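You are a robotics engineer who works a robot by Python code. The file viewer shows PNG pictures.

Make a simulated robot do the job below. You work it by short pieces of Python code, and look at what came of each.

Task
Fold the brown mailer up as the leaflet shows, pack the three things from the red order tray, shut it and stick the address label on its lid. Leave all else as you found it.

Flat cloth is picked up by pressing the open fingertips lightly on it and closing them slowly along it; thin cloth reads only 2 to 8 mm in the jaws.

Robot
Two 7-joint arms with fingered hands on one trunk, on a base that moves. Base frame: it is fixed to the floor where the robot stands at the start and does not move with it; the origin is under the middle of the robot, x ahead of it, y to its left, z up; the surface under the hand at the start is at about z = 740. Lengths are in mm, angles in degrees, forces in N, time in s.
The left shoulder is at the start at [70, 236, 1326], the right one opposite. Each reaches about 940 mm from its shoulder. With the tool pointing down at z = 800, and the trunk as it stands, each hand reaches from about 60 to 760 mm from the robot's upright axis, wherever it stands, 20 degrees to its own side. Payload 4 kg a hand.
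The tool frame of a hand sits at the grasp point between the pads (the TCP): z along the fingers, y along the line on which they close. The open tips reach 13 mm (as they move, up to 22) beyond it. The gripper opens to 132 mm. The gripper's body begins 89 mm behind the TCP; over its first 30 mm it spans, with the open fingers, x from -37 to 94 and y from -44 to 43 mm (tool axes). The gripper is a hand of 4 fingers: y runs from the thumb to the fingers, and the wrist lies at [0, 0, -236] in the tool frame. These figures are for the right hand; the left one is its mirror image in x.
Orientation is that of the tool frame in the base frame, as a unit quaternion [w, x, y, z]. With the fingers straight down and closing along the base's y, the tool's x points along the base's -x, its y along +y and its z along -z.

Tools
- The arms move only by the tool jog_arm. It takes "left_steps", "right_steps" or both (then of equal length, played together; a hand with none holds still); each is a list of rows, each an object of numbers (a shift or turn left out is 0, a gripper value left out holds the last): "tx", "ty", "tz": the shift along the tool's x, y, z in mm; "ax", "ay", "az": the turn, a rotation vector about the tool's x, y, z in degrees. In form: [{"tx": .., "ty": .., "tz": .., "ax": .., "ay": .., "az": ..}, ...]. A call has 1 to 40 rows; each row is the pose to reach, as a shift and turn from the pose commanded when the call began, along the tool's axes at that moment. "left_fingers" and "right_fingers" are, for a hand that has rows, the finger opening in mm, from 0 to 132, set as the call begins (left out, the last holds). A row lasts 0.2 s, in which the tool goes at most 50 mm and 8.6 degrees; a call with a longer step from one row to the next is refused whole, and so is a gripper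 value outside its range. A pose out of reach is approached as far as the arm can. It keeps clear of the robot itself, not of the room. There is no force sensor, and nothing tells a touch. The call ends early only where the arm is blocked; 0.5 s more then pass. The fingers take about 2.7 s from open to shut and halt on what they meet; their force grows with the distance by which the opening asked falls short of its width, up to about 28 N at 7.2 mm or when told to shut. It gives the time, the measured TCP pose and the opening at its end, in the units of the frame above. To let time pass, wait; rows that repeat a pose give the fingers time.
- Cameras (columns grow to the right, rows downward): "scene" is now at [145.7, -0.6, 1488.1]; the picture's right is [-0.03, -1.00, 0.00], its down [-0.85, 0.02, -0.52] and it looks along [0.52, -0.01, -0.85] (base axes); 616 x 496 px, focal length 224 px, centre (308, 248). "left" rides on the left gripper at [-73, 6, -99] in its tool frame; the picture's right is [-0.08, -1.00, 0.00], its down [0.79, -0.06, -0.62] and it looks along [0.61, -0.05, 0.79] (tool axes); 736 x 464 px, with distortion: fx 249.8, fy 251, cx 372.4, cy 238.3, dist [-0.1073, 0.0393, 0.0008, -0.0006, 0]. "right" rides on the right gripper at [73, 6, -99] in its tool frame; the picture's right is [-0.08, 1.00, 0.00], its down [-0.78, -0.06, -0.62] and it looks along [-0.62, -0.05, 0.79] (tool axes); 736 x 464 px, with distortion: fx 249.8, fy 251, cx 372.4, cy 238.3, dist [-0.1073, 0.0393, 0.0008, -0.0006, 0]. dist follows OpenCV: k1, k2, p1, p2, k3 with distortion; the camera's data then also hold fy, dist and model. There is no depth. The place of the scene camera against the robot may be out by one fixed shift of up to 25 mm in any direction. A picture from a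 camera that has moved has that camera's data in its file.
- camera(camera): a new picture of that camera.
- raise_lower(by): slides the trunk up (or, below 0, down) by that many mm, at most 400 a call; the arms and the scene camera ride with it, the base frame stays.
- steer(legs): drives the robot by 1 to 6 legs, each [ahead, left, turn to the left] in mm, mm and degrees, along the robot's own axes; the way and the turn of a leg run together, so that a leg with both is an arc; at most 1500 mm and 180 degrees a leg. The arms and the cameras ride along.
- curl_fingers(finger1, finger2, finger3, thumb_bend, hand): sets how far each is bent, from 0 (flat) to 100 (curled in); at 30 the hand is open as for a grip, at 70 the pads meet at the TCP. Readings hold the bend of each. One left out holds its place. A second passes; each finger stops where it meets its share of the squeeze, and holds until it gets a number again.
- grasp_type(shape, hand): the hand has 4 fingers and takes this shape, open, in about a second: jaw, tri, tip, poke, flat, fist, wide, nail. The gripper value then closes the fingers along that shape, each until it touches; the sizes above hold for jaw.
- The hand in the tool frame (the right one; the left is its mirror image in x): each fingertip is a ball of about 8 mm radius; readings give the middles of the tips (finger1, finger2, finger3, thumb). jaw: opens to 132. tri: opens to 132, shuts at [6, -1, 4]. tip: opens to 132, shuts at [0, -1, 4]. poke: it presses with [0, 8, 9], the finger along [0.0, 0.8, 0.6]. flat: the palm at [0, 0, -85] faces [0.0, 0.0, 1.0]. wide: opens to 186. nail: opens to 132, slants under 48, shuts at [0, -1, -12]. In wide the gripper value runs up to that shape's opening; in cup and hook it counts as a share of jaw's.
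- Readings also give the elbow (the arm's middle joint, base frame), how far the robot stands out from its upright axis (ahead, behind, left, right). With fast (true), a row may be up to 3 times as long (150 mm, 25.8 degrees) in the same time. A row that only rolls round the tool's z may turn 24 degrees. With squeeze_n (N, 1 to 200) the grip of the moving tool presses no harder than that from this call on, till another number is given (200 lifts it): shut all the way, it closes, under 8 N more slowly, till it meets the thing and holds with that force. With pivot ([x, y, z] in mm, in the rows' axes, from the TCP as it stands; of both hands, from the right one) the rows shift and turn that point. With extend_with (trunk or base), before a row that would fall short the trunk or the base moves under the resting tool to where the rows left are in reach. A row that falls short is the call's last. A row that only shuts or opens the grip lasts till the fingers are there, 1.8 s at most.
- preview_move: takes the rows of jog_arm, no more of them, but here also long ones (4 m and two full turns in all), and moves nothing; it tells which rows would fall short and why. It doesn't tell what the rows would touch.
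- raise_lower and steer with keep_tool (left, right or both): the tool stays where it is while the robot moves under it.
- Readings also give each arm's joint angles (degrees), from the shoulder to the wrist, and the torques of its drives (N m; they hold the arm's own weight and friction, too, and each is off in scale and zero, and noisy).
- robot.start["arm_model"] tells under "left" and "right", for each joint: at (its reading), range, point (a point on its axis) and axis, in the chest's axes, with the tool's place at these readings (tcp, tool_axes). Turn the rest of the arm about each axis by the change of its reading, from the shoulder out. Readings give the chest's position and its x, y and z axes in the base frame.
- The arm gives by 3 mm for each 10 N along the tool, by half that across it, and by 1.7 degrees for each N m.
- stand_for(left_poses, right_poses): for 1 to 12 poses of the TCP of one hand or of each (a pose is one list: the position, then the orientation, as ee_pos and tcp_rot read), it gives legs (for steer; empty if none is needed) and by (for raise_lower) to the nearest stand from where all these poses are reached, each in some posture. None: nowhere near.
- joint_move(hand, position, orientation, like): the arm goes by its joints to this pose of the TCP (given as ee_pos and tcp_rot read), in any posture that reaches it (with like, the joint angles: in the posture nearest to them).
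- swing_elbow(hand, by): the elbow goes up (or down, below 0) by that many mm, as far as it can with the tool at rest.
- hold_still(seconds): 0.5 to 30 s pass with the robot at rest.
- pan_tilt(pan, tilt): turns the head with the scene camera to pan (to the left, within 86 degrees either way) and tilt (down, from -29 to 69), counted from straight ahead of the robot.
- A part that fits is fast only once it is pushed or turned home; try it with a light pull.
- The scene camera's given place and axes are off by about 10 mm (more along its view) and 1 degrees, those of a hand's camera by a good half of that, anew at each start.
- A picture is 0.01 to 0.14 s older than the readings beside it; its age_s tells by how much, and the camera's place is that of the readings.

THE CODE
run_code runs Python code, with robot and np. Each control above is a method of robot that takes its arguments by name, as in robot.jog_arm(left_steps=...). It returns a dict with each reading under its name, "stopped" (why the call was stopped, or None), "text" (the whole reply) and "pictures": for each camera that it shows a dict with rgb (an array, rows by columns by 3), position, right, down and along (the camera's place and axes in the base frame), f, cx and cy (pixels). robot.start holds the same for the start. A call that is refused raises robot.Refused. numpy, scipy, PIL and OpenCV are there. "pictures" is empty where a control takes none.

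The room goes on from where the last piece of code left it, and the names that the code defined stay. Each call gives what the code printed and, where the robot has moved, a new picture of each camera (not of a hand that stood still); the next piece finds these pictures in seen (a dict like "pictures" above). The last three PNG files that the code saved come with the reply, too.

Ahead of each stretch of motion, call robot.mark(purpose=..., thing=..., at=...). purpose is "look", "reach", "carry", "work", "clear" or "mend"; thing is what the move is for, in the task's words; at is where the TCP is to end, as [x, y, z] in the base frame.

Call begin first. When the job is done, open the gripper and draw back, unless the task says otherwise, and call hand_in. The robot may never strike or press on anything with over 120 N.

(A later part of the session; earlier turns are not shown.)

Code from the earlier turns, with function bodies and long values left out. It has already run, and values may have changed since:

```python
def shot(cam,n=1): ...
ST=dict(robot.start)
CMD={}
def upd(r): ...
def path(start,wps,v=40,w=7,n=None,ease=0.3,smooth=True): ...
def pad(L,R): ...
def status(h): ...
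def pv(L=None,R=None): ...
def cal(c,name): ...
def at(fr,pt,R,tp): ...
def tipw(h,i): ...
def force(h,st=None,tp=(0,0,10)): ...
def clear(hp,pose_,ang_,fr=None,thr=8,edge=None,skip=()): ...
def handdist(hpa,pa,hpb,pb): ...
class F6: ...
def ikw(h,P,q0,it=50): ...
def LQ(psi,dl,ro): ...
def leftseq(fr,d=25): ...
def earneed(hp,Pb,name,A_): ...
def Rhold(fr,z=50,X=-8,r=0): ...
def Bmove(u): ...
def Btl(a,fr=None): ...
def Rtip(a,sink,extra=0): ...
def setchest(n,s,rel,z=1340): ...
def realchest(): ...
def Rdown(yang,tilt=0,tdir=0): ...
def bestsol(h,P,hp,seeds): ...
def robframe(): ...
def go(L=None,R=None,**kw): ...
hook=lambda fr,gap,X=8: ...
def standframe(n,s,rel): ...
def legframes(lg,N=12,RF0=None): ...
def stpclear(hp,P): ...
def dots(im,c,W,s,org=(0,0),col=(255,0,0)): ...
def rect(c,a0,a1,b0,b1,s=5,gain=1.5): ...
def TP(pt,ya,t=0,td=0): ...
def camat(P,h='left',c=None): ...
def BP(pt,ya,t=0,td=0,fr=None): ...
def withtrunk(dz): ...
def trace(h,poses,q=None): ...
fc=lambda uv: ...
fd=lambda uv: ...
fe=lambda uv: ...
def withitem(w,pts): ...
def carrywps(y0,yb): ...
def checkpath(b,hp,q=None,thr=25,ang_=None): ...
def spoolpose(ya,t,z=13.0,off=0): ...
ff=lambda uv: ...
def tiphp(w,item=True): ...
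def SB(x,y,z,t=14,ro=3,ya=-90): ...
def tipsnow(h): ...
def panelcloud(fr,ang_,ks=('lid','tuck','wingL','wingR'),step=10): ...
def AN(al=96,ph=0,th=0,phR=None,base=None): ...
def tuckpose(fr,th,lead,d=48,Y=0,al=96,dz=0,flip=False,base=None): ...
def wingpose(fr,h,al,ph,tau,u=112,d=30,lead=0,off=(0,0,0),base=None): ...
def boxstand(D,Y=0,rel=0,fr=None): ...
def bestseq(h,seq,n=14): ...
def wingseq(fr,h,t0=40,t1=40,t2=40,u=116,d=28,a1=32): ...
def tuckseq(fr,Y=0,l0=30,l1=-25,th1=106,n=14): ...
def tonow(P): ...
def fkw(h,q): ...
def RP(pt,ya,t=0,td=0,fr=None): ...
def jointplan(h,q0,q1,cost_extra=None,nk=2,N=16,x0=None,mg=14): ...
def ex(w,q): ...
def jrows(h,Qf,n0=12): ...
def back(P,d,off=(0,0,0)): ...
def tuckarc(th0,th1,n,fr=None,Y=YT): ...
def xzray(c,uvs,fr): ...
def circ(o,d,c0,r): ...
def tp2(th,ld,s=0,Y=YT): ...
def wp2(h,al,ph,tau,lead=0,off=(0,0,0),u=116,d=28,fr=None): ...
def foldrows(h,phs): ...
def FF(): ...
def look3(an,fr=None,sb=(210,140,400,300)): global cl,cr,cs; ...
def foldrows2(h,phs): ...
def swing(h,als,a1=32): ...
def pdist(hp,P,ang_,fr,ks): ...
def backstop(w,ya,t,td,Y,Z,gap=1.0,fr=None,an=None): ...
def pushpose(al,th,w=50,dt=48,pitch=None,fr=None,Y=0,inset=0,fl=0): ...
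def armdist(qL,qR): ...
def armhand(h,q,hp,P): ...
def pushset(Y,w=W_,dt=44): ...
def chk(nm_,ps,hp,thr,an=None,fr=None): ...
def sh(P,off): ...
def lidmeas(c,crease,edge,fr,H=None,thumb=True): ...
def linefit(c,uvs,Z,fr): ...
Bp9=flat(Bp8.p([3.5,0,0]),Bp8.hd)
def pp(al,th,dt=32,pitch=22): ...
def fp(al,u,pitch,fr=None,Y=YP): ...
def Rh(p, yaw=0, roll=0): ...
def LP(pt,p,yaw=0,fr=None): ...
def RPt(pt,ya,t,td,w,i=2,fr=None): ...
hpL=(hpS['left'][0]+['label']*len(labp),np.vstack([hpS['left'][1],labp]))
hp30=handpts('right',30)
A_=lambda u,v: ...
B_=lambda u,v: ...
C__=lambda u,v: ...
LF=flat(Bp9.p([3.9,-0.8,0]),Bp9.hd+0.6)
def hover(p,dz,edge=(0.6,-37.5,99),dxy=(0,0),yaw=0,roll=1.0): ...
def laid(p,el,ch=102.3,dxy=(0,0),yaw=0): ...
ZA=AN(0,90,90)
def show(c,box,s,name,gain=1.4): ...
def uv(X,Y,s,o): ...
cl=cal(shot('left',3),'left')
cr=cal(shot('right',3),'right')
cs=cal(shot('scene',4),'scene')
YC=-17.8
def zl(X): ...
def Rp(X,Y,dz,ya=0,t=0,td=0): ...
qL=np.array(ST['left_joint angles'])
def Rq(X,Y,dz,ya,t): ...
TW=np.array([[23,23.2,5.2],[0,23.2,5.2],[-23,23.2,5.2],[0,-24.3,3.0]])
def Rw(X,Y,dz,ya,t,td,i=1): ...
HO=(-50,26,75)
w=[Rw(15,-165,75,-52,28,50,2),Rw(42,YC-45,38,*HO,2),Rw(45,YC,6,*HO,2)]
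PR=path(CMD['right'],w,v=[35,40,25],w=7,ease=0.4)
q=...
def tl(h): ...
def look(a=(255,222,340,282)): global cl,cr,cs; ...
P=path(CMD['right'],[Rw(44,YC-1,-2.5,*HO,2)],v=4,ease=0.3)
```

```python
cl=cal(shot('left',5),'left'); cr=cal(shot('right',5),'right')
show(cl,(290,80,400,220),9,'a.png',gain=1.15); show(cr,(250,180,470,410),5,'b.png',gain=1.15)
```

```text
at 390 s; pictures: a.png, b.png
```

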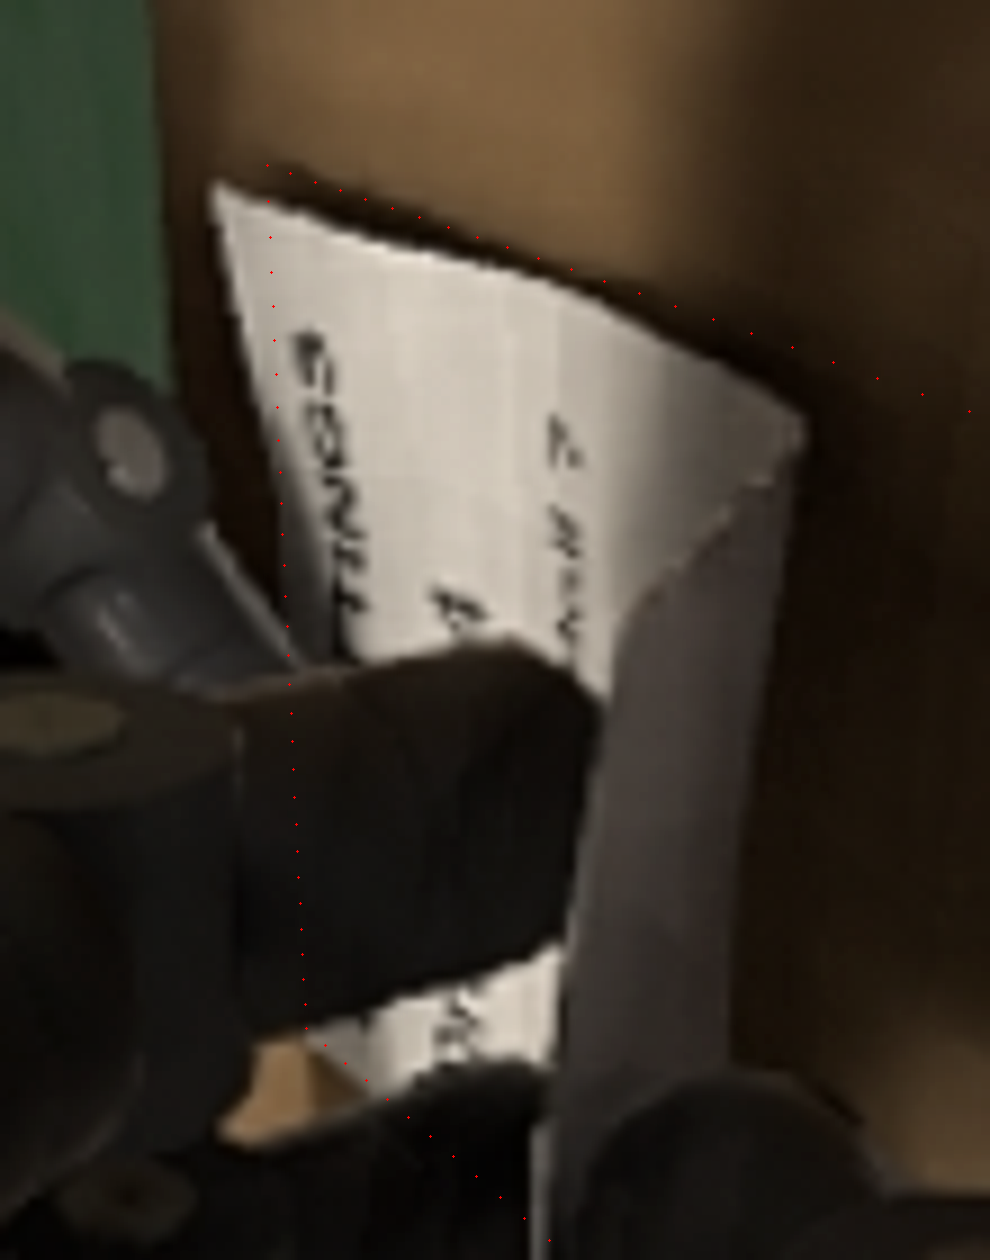

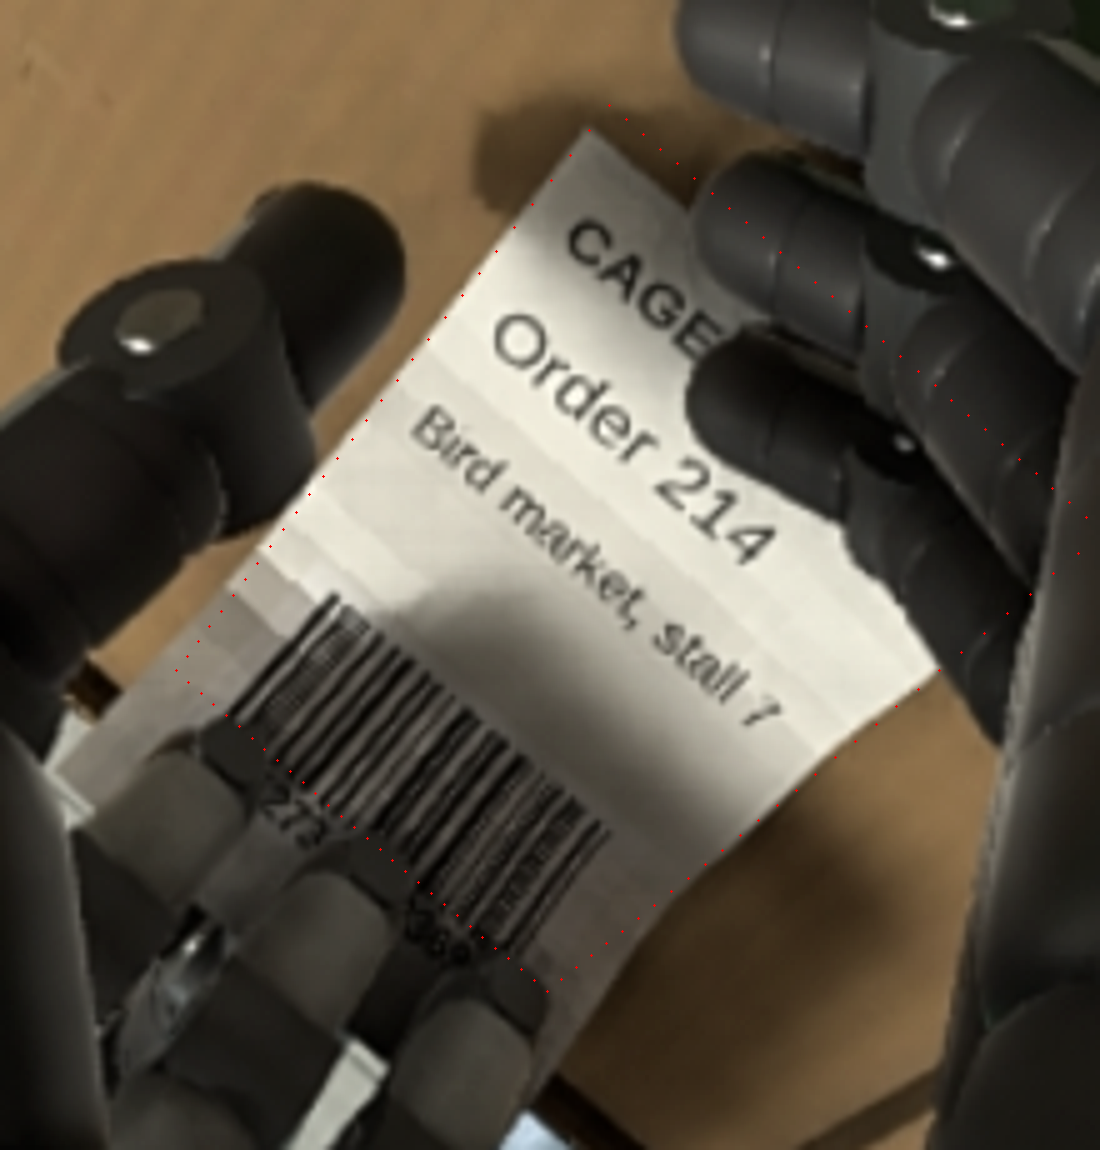

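```python
p0=LF.inv(CMD['left'][0])
wL=[LF.pose(p0+[-22,0,2],Rh(37,0,0.5)),LF.pose(p0+[-52,3,14],Rh(37,-3)),LF.pose(np.array([-150,35,160.]),Rh(37,-25)),LF.pose(np.array([-190,90,190.]),Rh(35,-48))]
PL=path(CMD['left'],wL,v=[9,16,35,35],w=7,ease=0.35)
print(len(PL),pv(PL,None))
q=np.array(ST['left_joint angles']); qR=np.array(ST['right_joint angles'])
hpn=([n for n in hpL[0] if n!='label'],np.array([x for n,x in zip(hpL[0],hpL[1]) if n!='label']))
for P_ in [CMD['left']]+PL:
    q,e,a=ikw('left',P_,q)
    print(LF.inv(P_[0]).round(0),q.round(0),round(e,1),armdist(q,qR),clear(hpn,P_,ZA,Bp9,thr=15))
print(ST['left_bend'],ST['left_fingertips'])
```

```text
14 every row is in reach
[-44. -22. 107.] [  8.   9. -61.  91.  50. -44.  11.] 0.0 (126, 'wrist2', 'wrist2') front:th.1 7+, lid:th.0tip 8-, tuck:th.1 9-
[-47. -22. 107.] [  8.   9. -63.  91.  51. -44.  12.] 0.0 (129, 'wrist2', 'wrist2') front:th.1 8-, lid:th.0tip 9-, tuck:th.1 9+
[-53. -22. 107.] [  7.   9. -63.  92.  52. -44.  11.] 0.0 (134, 'wrist2', 'wrist2') front:th.1 9+, lid:th.0tip 9-, tuck:th.0 9+
[-60. -22. 108.] [  6.   9. -63.  93.  53. -44.   9.] 0.0 (141, 'wrist2', 'wrist2') front:th.1 10+, lid:th.0tip 10-, tuck:th.0 10-
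[-70. -22. 109.] [  4.  10. -62.  95.  53. -43.   7.] 0.0 (150, 'wrist2', 'wrist2') front:th.0 12+, lid:th.0tip 11-, tuck:th.0tip 11-
[-83. -21. 114.] [  2.  10. -61.  98.  53. -42.   5.] 0.0 (162, 'wrist2', 'wrist2') 
[-96. -18. 121.] [ -1.  12. -60. 102.  52. -42.   2.] 0.0 (175, 'wrist2', 'fore') 
[-112.   -8.  131.] [ -2.  19. -59. 109.  44. -43.   6.] 0.0 (195, 'wrist2', 'wrist2') 
[-129.   10.  144.] [ -3.  28. -59. 116.  34. -44.  12.] 0.0 (217, 'wrist2', 'wrist2') 
[-145.   29.  156.] [ -3.  38. -57. 121.  24. -43.  21.] 0.0 (240, 'wrist2', 'wrist2') 
[-157.   44.  165.] [ -1.  46. -57. 125.  14. -40.  29.] 0.0 (260, 'wrist2', 'wrist2') 
[-168.   57.  173.] [  0.  53. -56. 127.   7. -34.  35.] 0.0 (277, 'wrist2', 'wrist2') 
[-177.   70.  180.] [  2.  59. -56. 128.   2. -28.  39.] 0.0 (293, 'wrist2', 'wrist2') 
[-184.   81.  186.] [  3.  63. -56. 128.  -2. -22.  41.] 0.0 (305, 'wrist2', 'wrist2') 
[-190.   90.  190.] [  4.  67. -56. 128.  -4. -17.  42.] 0.0 (315, 'wrist2', 'wrist2') 
[69.0, 70.0, 69.0, 70.0] [[-23.1, 9.1, 6.4], [-0.4, 7.6, 5.1], [22.5, 9.4, 6.3], [0.1, -4.8, 3.3]]
at 390 s; pictures: scene
```

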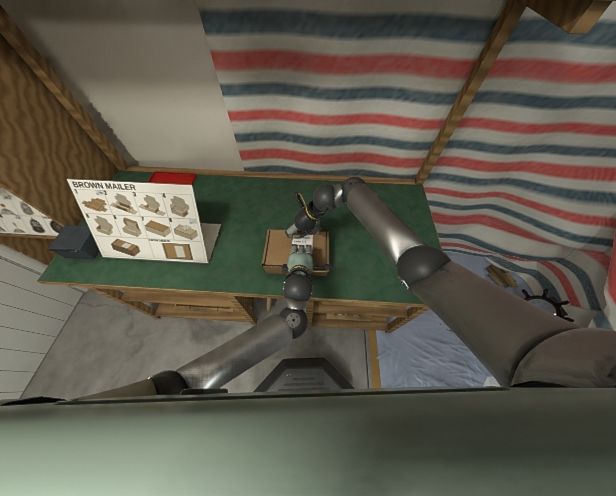

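```python
robot.mark(purpose='clear',thing='address label',at=[float(x) for x in PL[6][0]])
r=upd(robot.curl_fingers(finger1=56,finger2=56,finger3=56,hand='left')); print(ST['left_bend'],ST['left_fingertips'])
c1=cal(shot('left',1),'left'); show(c1,(200,0,560,300),3,'d.png',gain=1.5)
P=path(CMD['left'],wL[:2],v=[9,14],w=7,ease=0.4)
r=go(P,None); print(FF())
look()
```

```text
[57.0, 57.0, 57.0, 70.0] [[-22.4, 30.4, 5.2], [0.0, 29.0, 6.0], [22.9, 29.7, 4.9], [-0.1, -4.9, 2.6]]
left pos [ 383.2 -259.9  861.1] err [ 0.3  1.7 -0.1] rot err [ 0.3  0.2 -0.1] w 27.3 q [  1.  13. -64. 102.  55. -43.   4.]
{'left': [-1.9, 1.3, 1.0], 'right': [-1.1, -0.4, 7.9]}
at 394 s; pictures: scene, left, a.png, b.png, c.png
```

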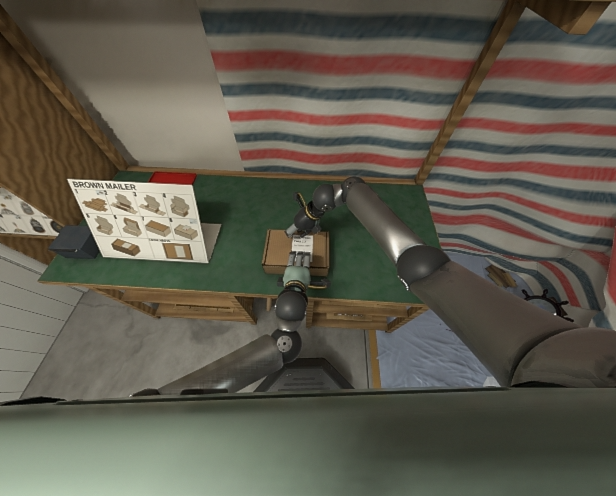

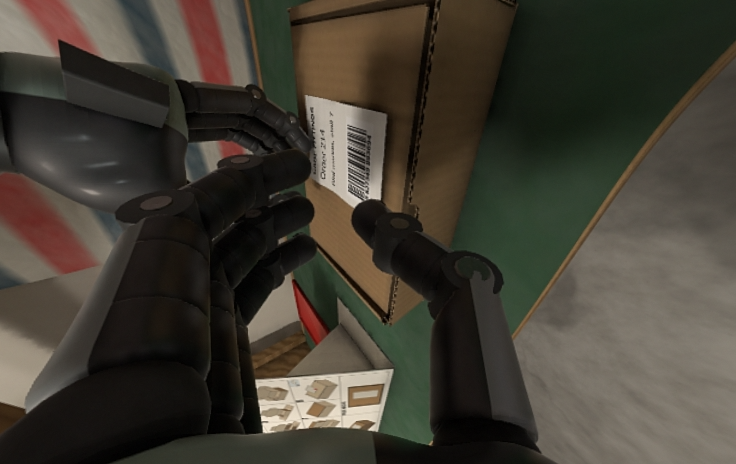

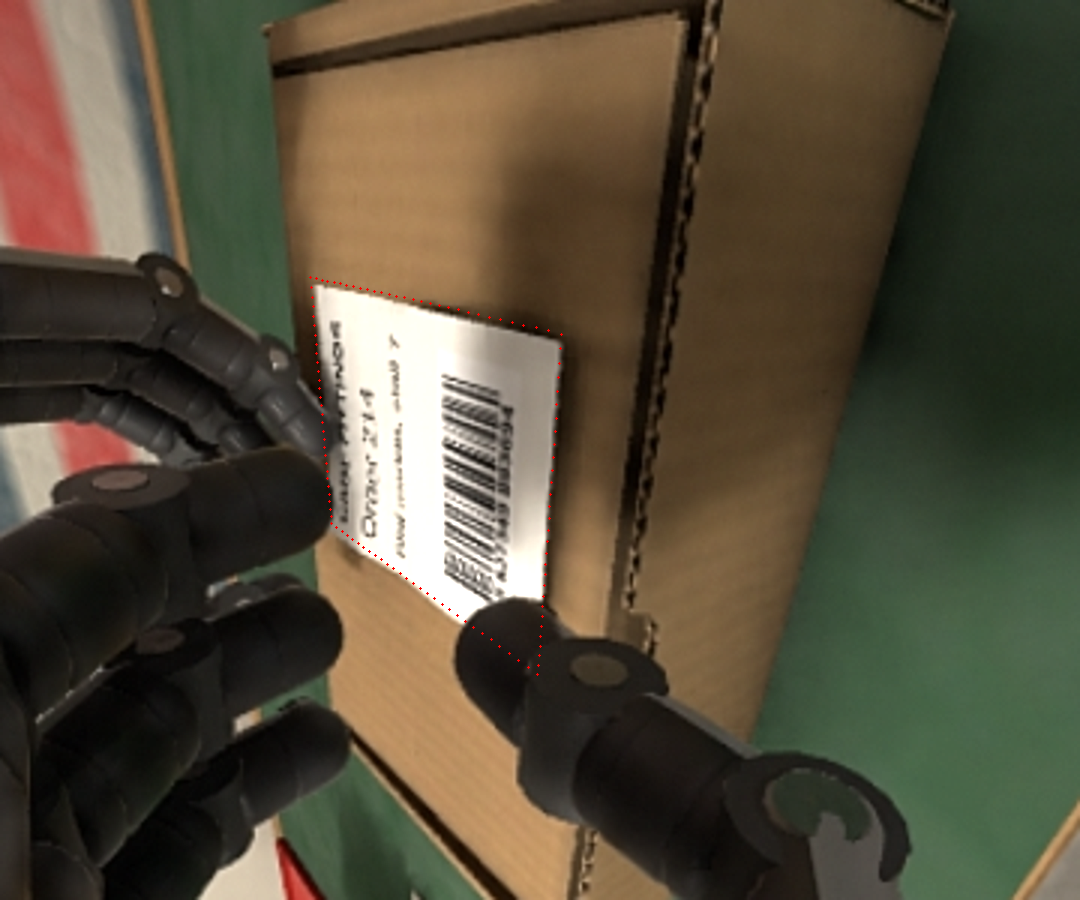

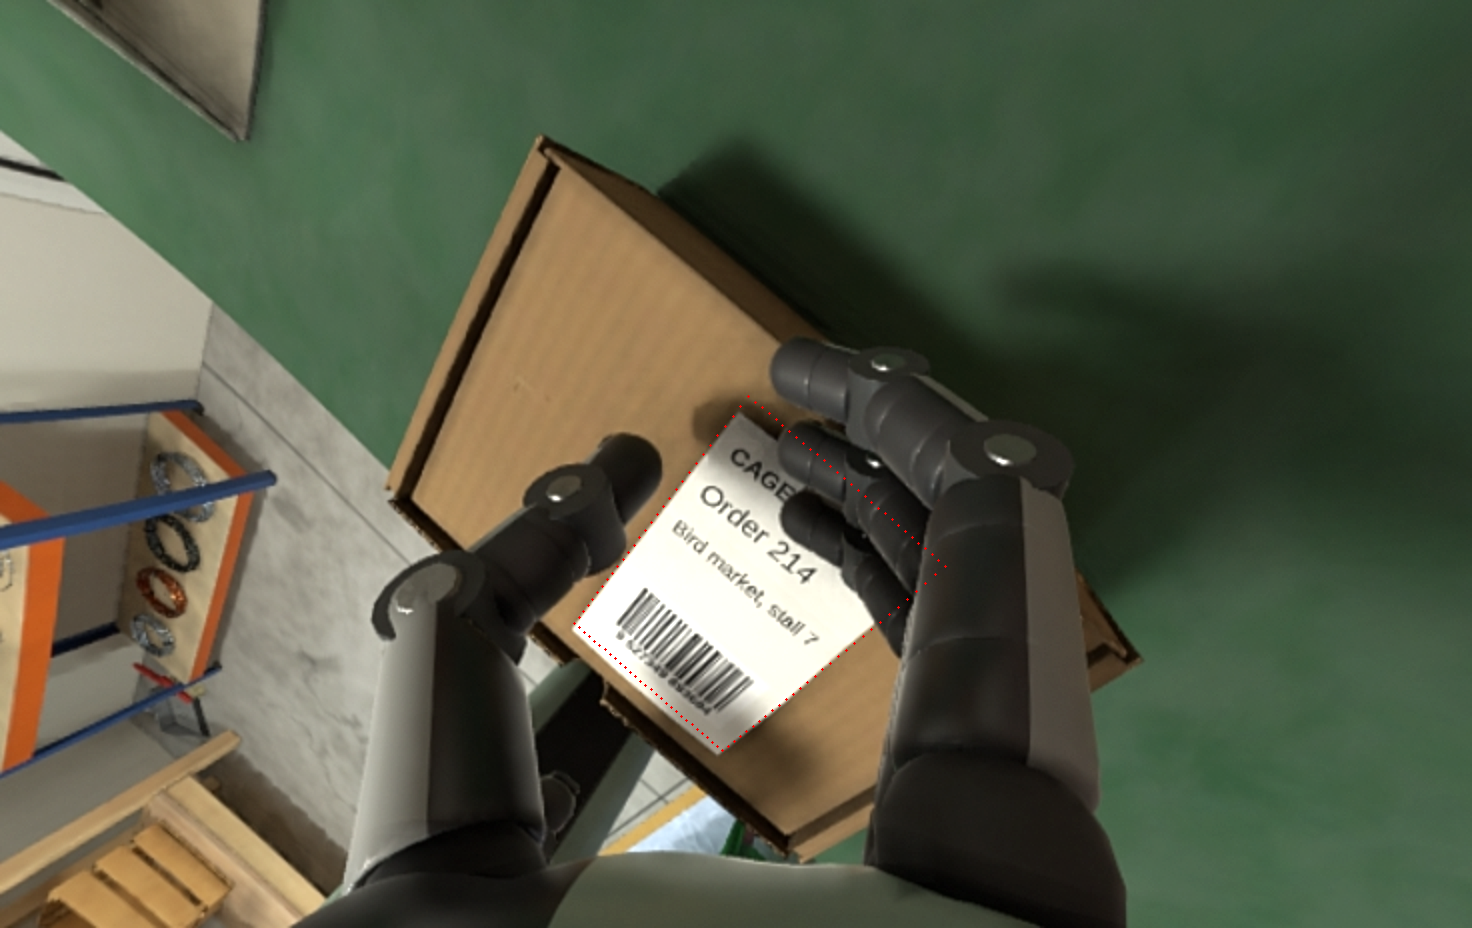

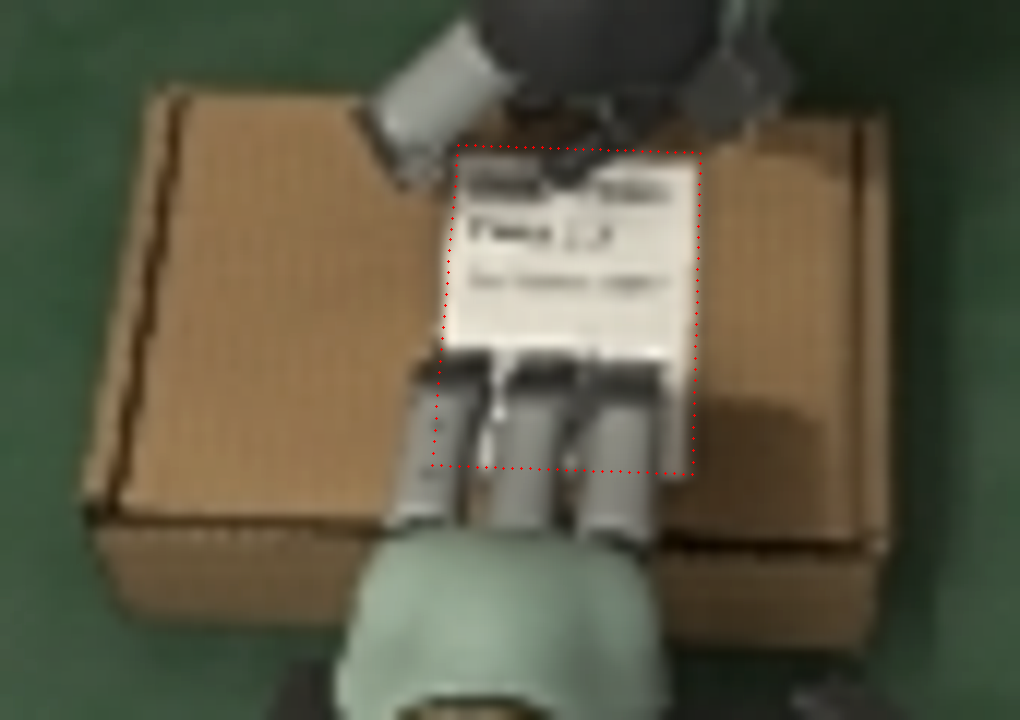

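```python
print(tl('right'), ST['right_fingertips']); status('right')
def Sm(X,Y,dz,ya=-4):
    t=np.interp(X,[-20,50],[11,2]); sink=np.interp(X,[-76,76],[3.5,0])
    return Rw(X,Y,dz-(sink if dz<0 else 0),ya,t,180+ya,1)
wR=[Rw(44,YC-4,7,-42,21,75,2),Rw(48,YC-18,8,-18,7,90,2),Sm(49,YC,5)]
PR=path(CMD['right'],wR,v=[8,15,10],w=7,ease=0.3)
PL=path(CMD['left'],wL[2:],v=[25,30],w=7,ease=0.35)
st=path(PR[-1],[Sm(49,YC,-3),Sm(-55,YC,-3),Sm(-55,YC+11,-3),Sm(49,YC+11,-3),Sm(49,YC-11,-3),Sm(-55,YC-11,-3)],v=25,smooth=False)
print(len(PR),len(PL),pv(PL,PR)); print(pv(None,PR+st))
q=np.array(ST['right_joint angles']); qL=np.array(ST['left_joint angles']); PLp,PRp=pad(PL,PR+st)
for a_,P_ in zip(PLp,PRp):
    q,e,a=ikw('right',P_,q); qL,_,_=ikw('left',a_,qL)
    print(LF.inv(P_[0]).round(0),q.round(0),round(e,1),handdist(hpn,a_,hp30,P_),armdist(qL,q)[0],clear(hp30,P_,ZA,Bp9,thr=6))
```

```text
[[79.4, 9.1, 95.3], [61.6, -3.6, 86.4], [44.9, -16.3, 78.5], [30.3, 29.1, 100.6]] [[23.2, 23.6, 5.1], [-0.4, 23.1, 5.6], [-22.8, 23.0, 5.4], [0.0, -24.3, 3.0]]
right pos [ 527.  -273.2  845.7] err [1.3 1.9 3.8] rot err [-0.2 -0.3  0.1] w 30.2 q [ 43.   4. -34.  52. -64. -41. 145.]
9 9 every row is in reach
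every row is in reach
[ 43.   8. 106.] [ 38.  -3. -15.  50. -61. -60. 124.] 0.0 f3.1/th.2 79 153 lid:f3.0tip 3-
[ 41.   7. 108.] [ 36.  -7.  -9.  52. -57. -69. 113.] 0.0 f3.0/th.2 83 154 
[ 39.   5. 107.] [ 37.  -8.  -9.  50. -56. -73. 107.] 0.0 f3.0tip/th.2 90 172 
[ 37.   1. 106.] [ 39.  -8. -10.  47. -56. -75. 102.] 0.0 f3.0tip/th.2 101 195 
[ 35.  -3. 104.] [ 41.  -9. -12.  44. -56. -76.  98.] 0.0 f3.0tip/th.2 115 220 
[ 33.  -7. 102.] [ 43.  -9. -15.  42. -56. -77.  94.] 0.0 f3.0tip/th.2 129 244 
[ 31. -11. 100.] [ 45.  -9. -17.  39. -56. -78.  90.] 0.0 f3.0tip/th.2 144 265 
[ 28. -14.  98.] [ 46. -10. -18.  36. -55. -78.  86.] 0.0 f3.0tip/th.2 158 281 lid:f3.0tip 6-
[ 26. -16.  96.] [ 47. -10. -20.  34. -55. -79.  82.] 0.0 f3.0tip/body 169 292 lid:f2.0tip 4-
[ 19. -16.  87.] [ 46. -10. -20.  35. -54. -79.  81.] 0.0 f3.0tip/body 164 288 lid:f3.0tip -4-
[  2. -16.  87.] [ 43. -10. -17.  38. -58. -83.  84.] 0.0 f3.0tip/body 151 279 lid:f1.0tip -5-
[-17. -16.  87.] [ 39. -12. -12.  43. -60. -89.  84.] 0.0 f3.0tip/body 138 268 lid:f1.0tip -6-
[-38. -16.  88.] [ 33. -14.  -7.  51. -56. -96.  77.] 0.0 f3.0tip/body 124 257 lid:f2.0tip -6-, tuck:th.0tip 5+
[-59. -16.  88.] [  27.  -16.   -6.   60.  -43. -101.   65.] 0.0 f3.0tip/body 110 238 front:th.0tip 1+, lid:f3.0tip -7-, tuck:th.0tip 5-
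[-77. -11.  88.] [  23.  -16.  -10.   66.  -29. -103.   53.] 0.0 f3.0tip/body 97 221 lid:f1.0tip -8-
[-60.  -5.  88.] [  25.  -16.  -13.   63.  -22. -101.   49.] 0.0 f3.0tip/body 103 219 front:th.0tip 1+, lid:f3.0tip -7-, tuck:th.0tip 5-
[-36.  -5.  88.] [ 28. -15. -14.  59. -22. -97.  49.] 0.0 f3.0tip/body 119 227 lid:f3.0tip -6-
[-12.  -5.  87.] [ 33. -14. -14.  53. -28. -93.  54.] 0.0 f3.0tip/body 135 241 lid:f1.0tip -6-
[11. -5. 87.] [ 39. -13. -15.  44. -37. -87.  64.] 0.0 f3.0tip/body 152 260 lid:f1.0tip -5-
[ 26. -14.  87.] [ 44. -11. -18.  37. -45. -82.  72.] 0.0 f3.0tip/body 167 280 lid:f1.0tip -4-
[ 17. -27.  87.] [ 43.  -9. -17.  39. -53. -83.  79.] 0.0 f3.0tip/body 168 291 lid:f1.0tip -5-
[ -4. -27.  87.] [ 40. -10. -13.  43. -58. -87.  81.] 0.0 f3.0tip/body 153 282 lid:f3.0tip -5-
[-25. -27.  87.] [ 35. -12.  -8.  50. -56. -94.  77.] 0.0 f3.0tip/body 139 269 lid:f1.0tip -6-
[-44. -27.  88.] [ 29. -14.  -6.  58. -48. -99.  68.] 0.0 f3.0tip/body 127 253 lid:f1.0tip -7-, tuck:th.0tip 1+
[-61. -27.  88.] [  24.  -15.   -8.   64.  -35. -102.   56.] 0.0 f3.0tip/body 117 238 front:th.0tip 1+, lid:f2.0tip -7-
[-77. -27.  88.] [  21.  -15.  -12.   69.  -20. -104.   44.] 0.0 f3.0tip/cam 105 225 lid:f1.0tip -8-
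at 394 s; pictures: scene
```

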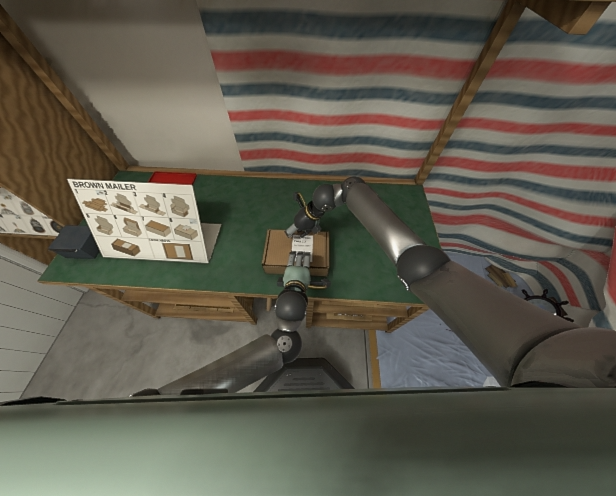

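```python
robot.mark(purpose='reach',thing='address label',at=[float(x) for x in PR[-1][0]])
r=go(PL,PR); print(tl('right'))
f0={h:force(h)[0] for h in ('left','right')}
def look(a=(255,222,340,282),bl=(0,0,736,464),sl=2,br=(0,0,736,464),sr=2):
    global cl,cr,cs
    cl=cal(shot('left',2),'left'); cr=cal(shot('right',2),'right'); cs=cal(shot('scene',3),'scene')
    show(cl,bl,sl,'a.png',gain=1.3); show(cr,br,sr,'b.png',gain=1.2); show(cs,a,12,'c.png',gain=1.1)
look()
```

```text
left pos [ 323.1 -128.3  930.3] err [ 0.2  2.3 -0.3] rot err [0.1 0.1 0. ] w 27.3 q [  2.  67. -53. 128.  -5. -18.  42.]
right pos [ 500.4 -291.7  835.7] err [ 0.1  1.6 -1. ] rot err [-0.1  0.1  0.2] w 30.1 q [ 61.  -9. -51.  20. -71. -47. 108.]
[[50.6, 7.0, 81.2], [48.5, -16.6, 80.8], [46.9, -38.9, 81.1], [1.3, -13.0, 85.2]]
at 397 s; pictures: scene, right, left, a.png, b.png, c.png
```

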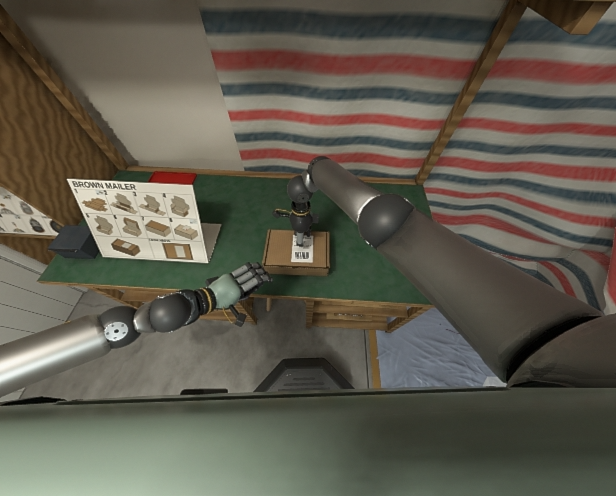

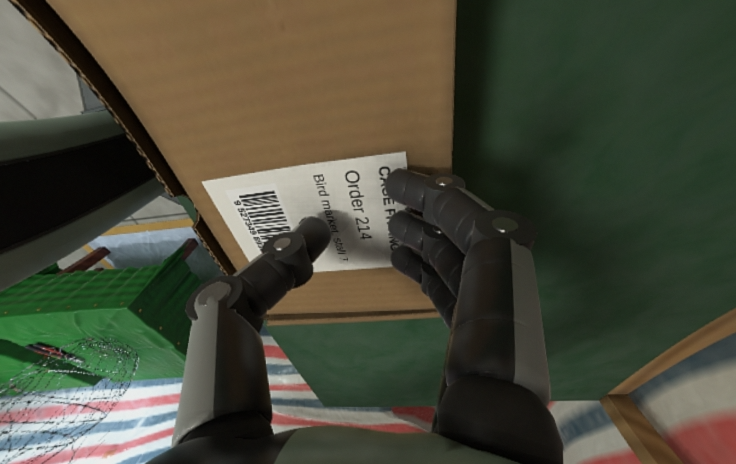

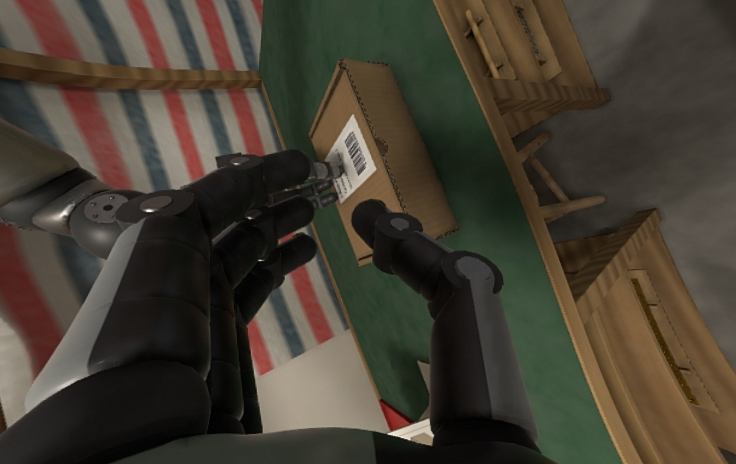

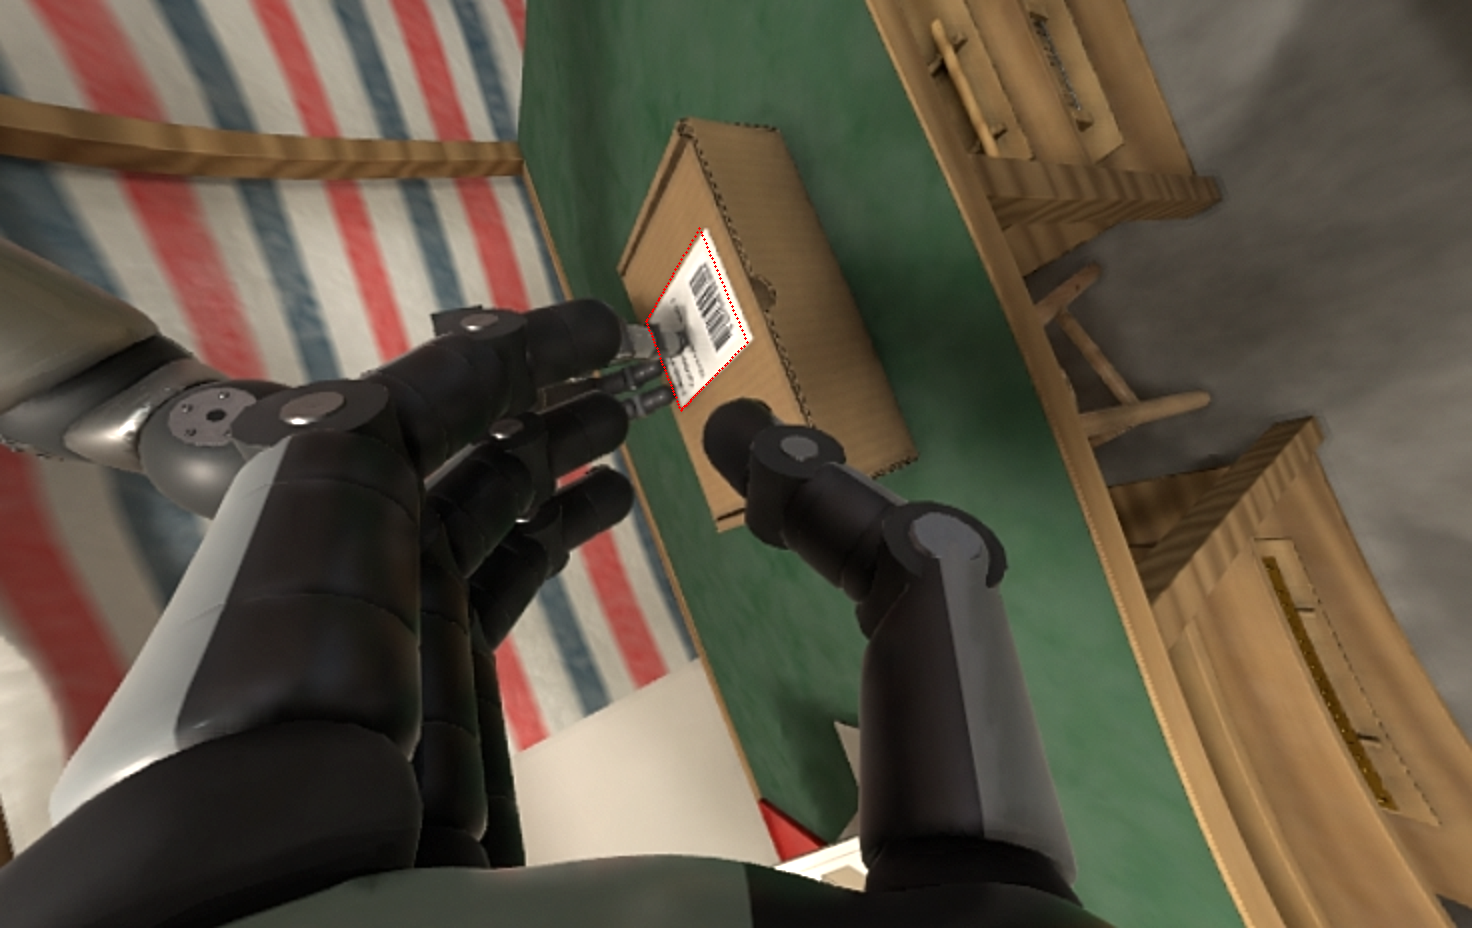

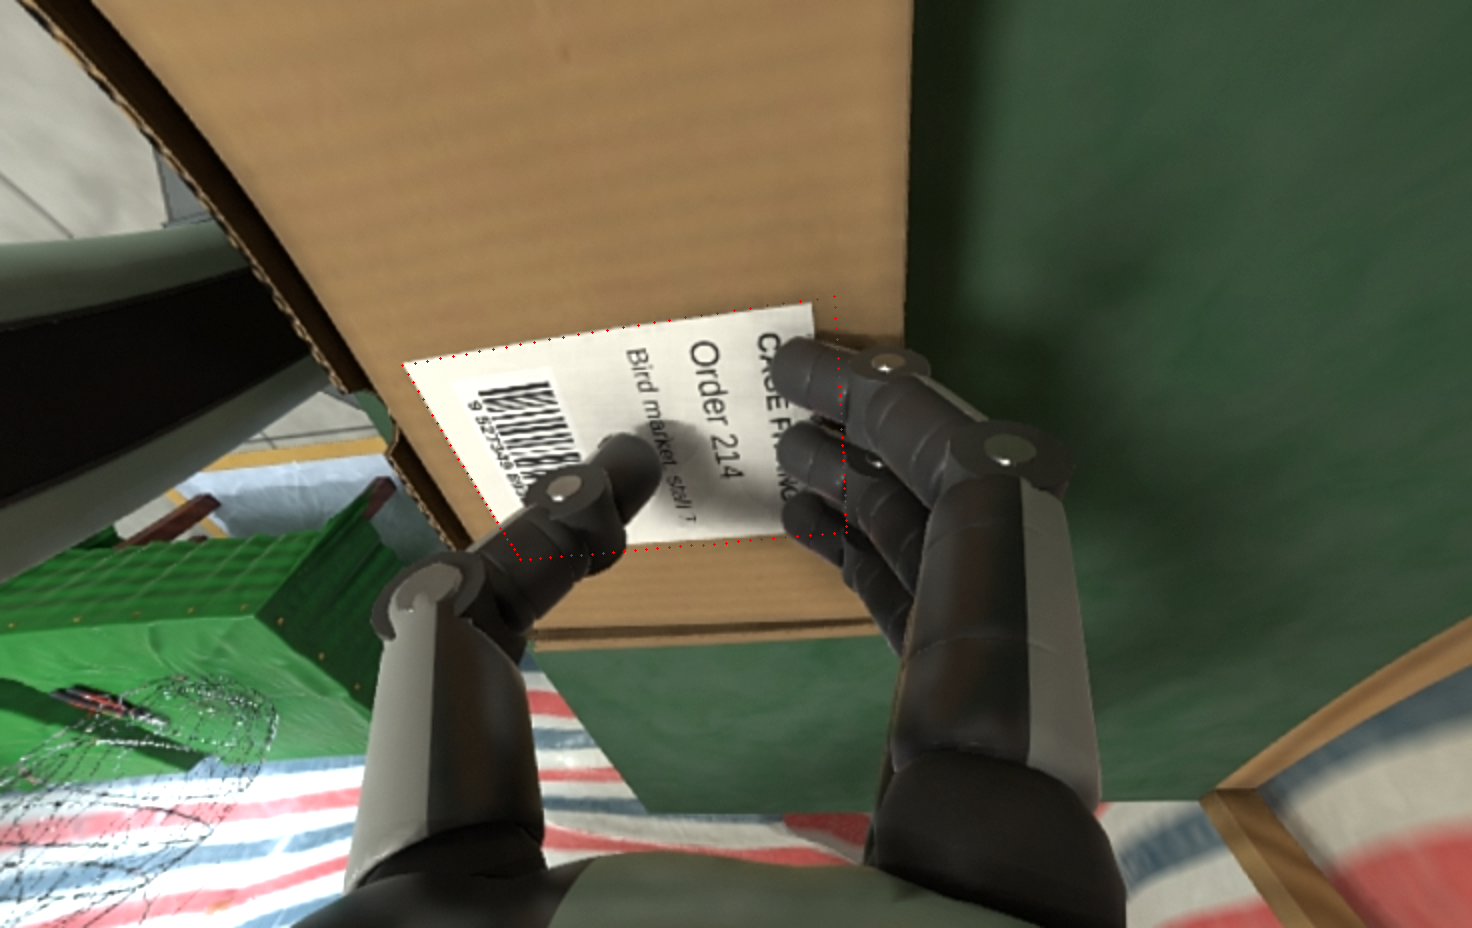

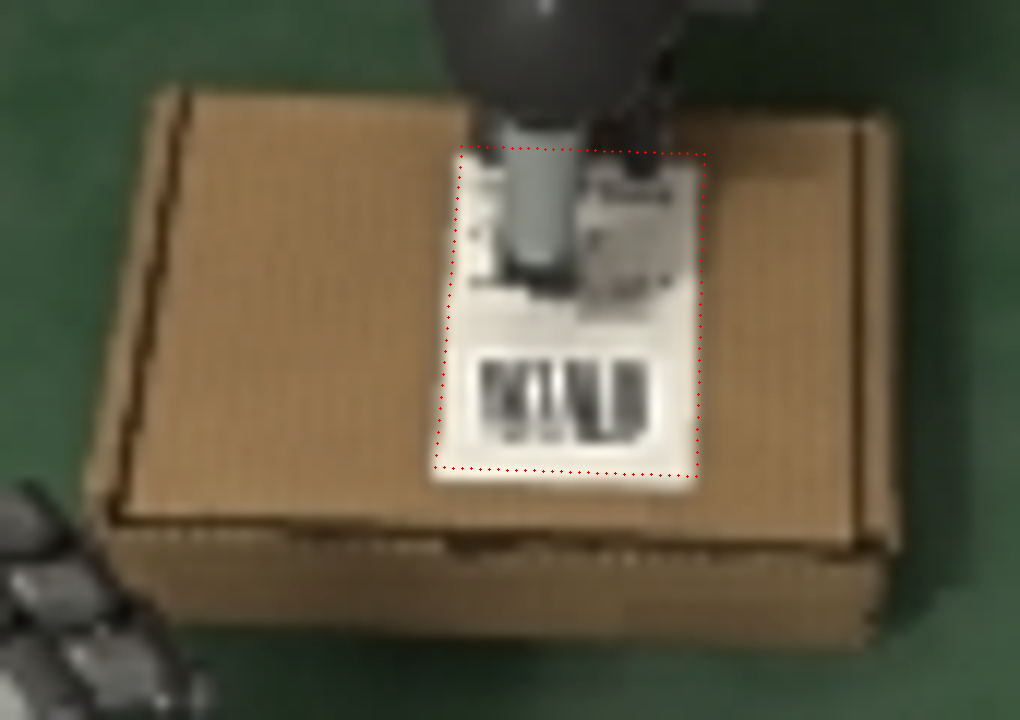

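```python
def Sm(X,Y,dz,ya=-4):
    t=np.interp(X,[-15,50],[13,2]); sink=np.interp(X,[-76,76],[3.5,0])
    return Rw(X,Y,dz-(sink if dz<0 else 0),ya,t,180+ya,1)
YC=-18.5
P=[Sm(48,YC,1.5),Sm(47.5,YC,-1.5),Sm(47,YC,-2.3),Sm(46,YC,-2.3),Sm(42,YC,-2.3),Sm(36,YC,-2.3),Sm(31,YC,-2.3)]
robot.mark(purpose='work',thing='address label',at=[float(x) for x in P[-1][0]])
r=go(None,P); print(tl('right'),FF(),ST['right_fingertips'])
look(bl=(290,40,480,280),sl=5)
```

```text
right pos [ 487.5 -286.8  833.9] err [4.3 2.3 4.5] rot err [-0.1 -0.9  0.2] w 30.2 q [ 60.  -9. -50.  20. -73. -47. 109.]
[[38.0, 7.8, 78.6], [35.4, -15.0, 77.6], [32.9, -37.8, 78.3], [-12.5, -11.9, 84.3]] {'left': [-0.5, 0.2, 0.5], 'right': [3.8, 0.7, 8.9]} [[23.0, 25.1, 5.1], [0.1, 24.1, 6.1], [-22.8, 23.0, 5.4], [0.0, -24.3, 3.0]]
at 399 s; pictures: scene, right, a.png, b.png, c.png
```

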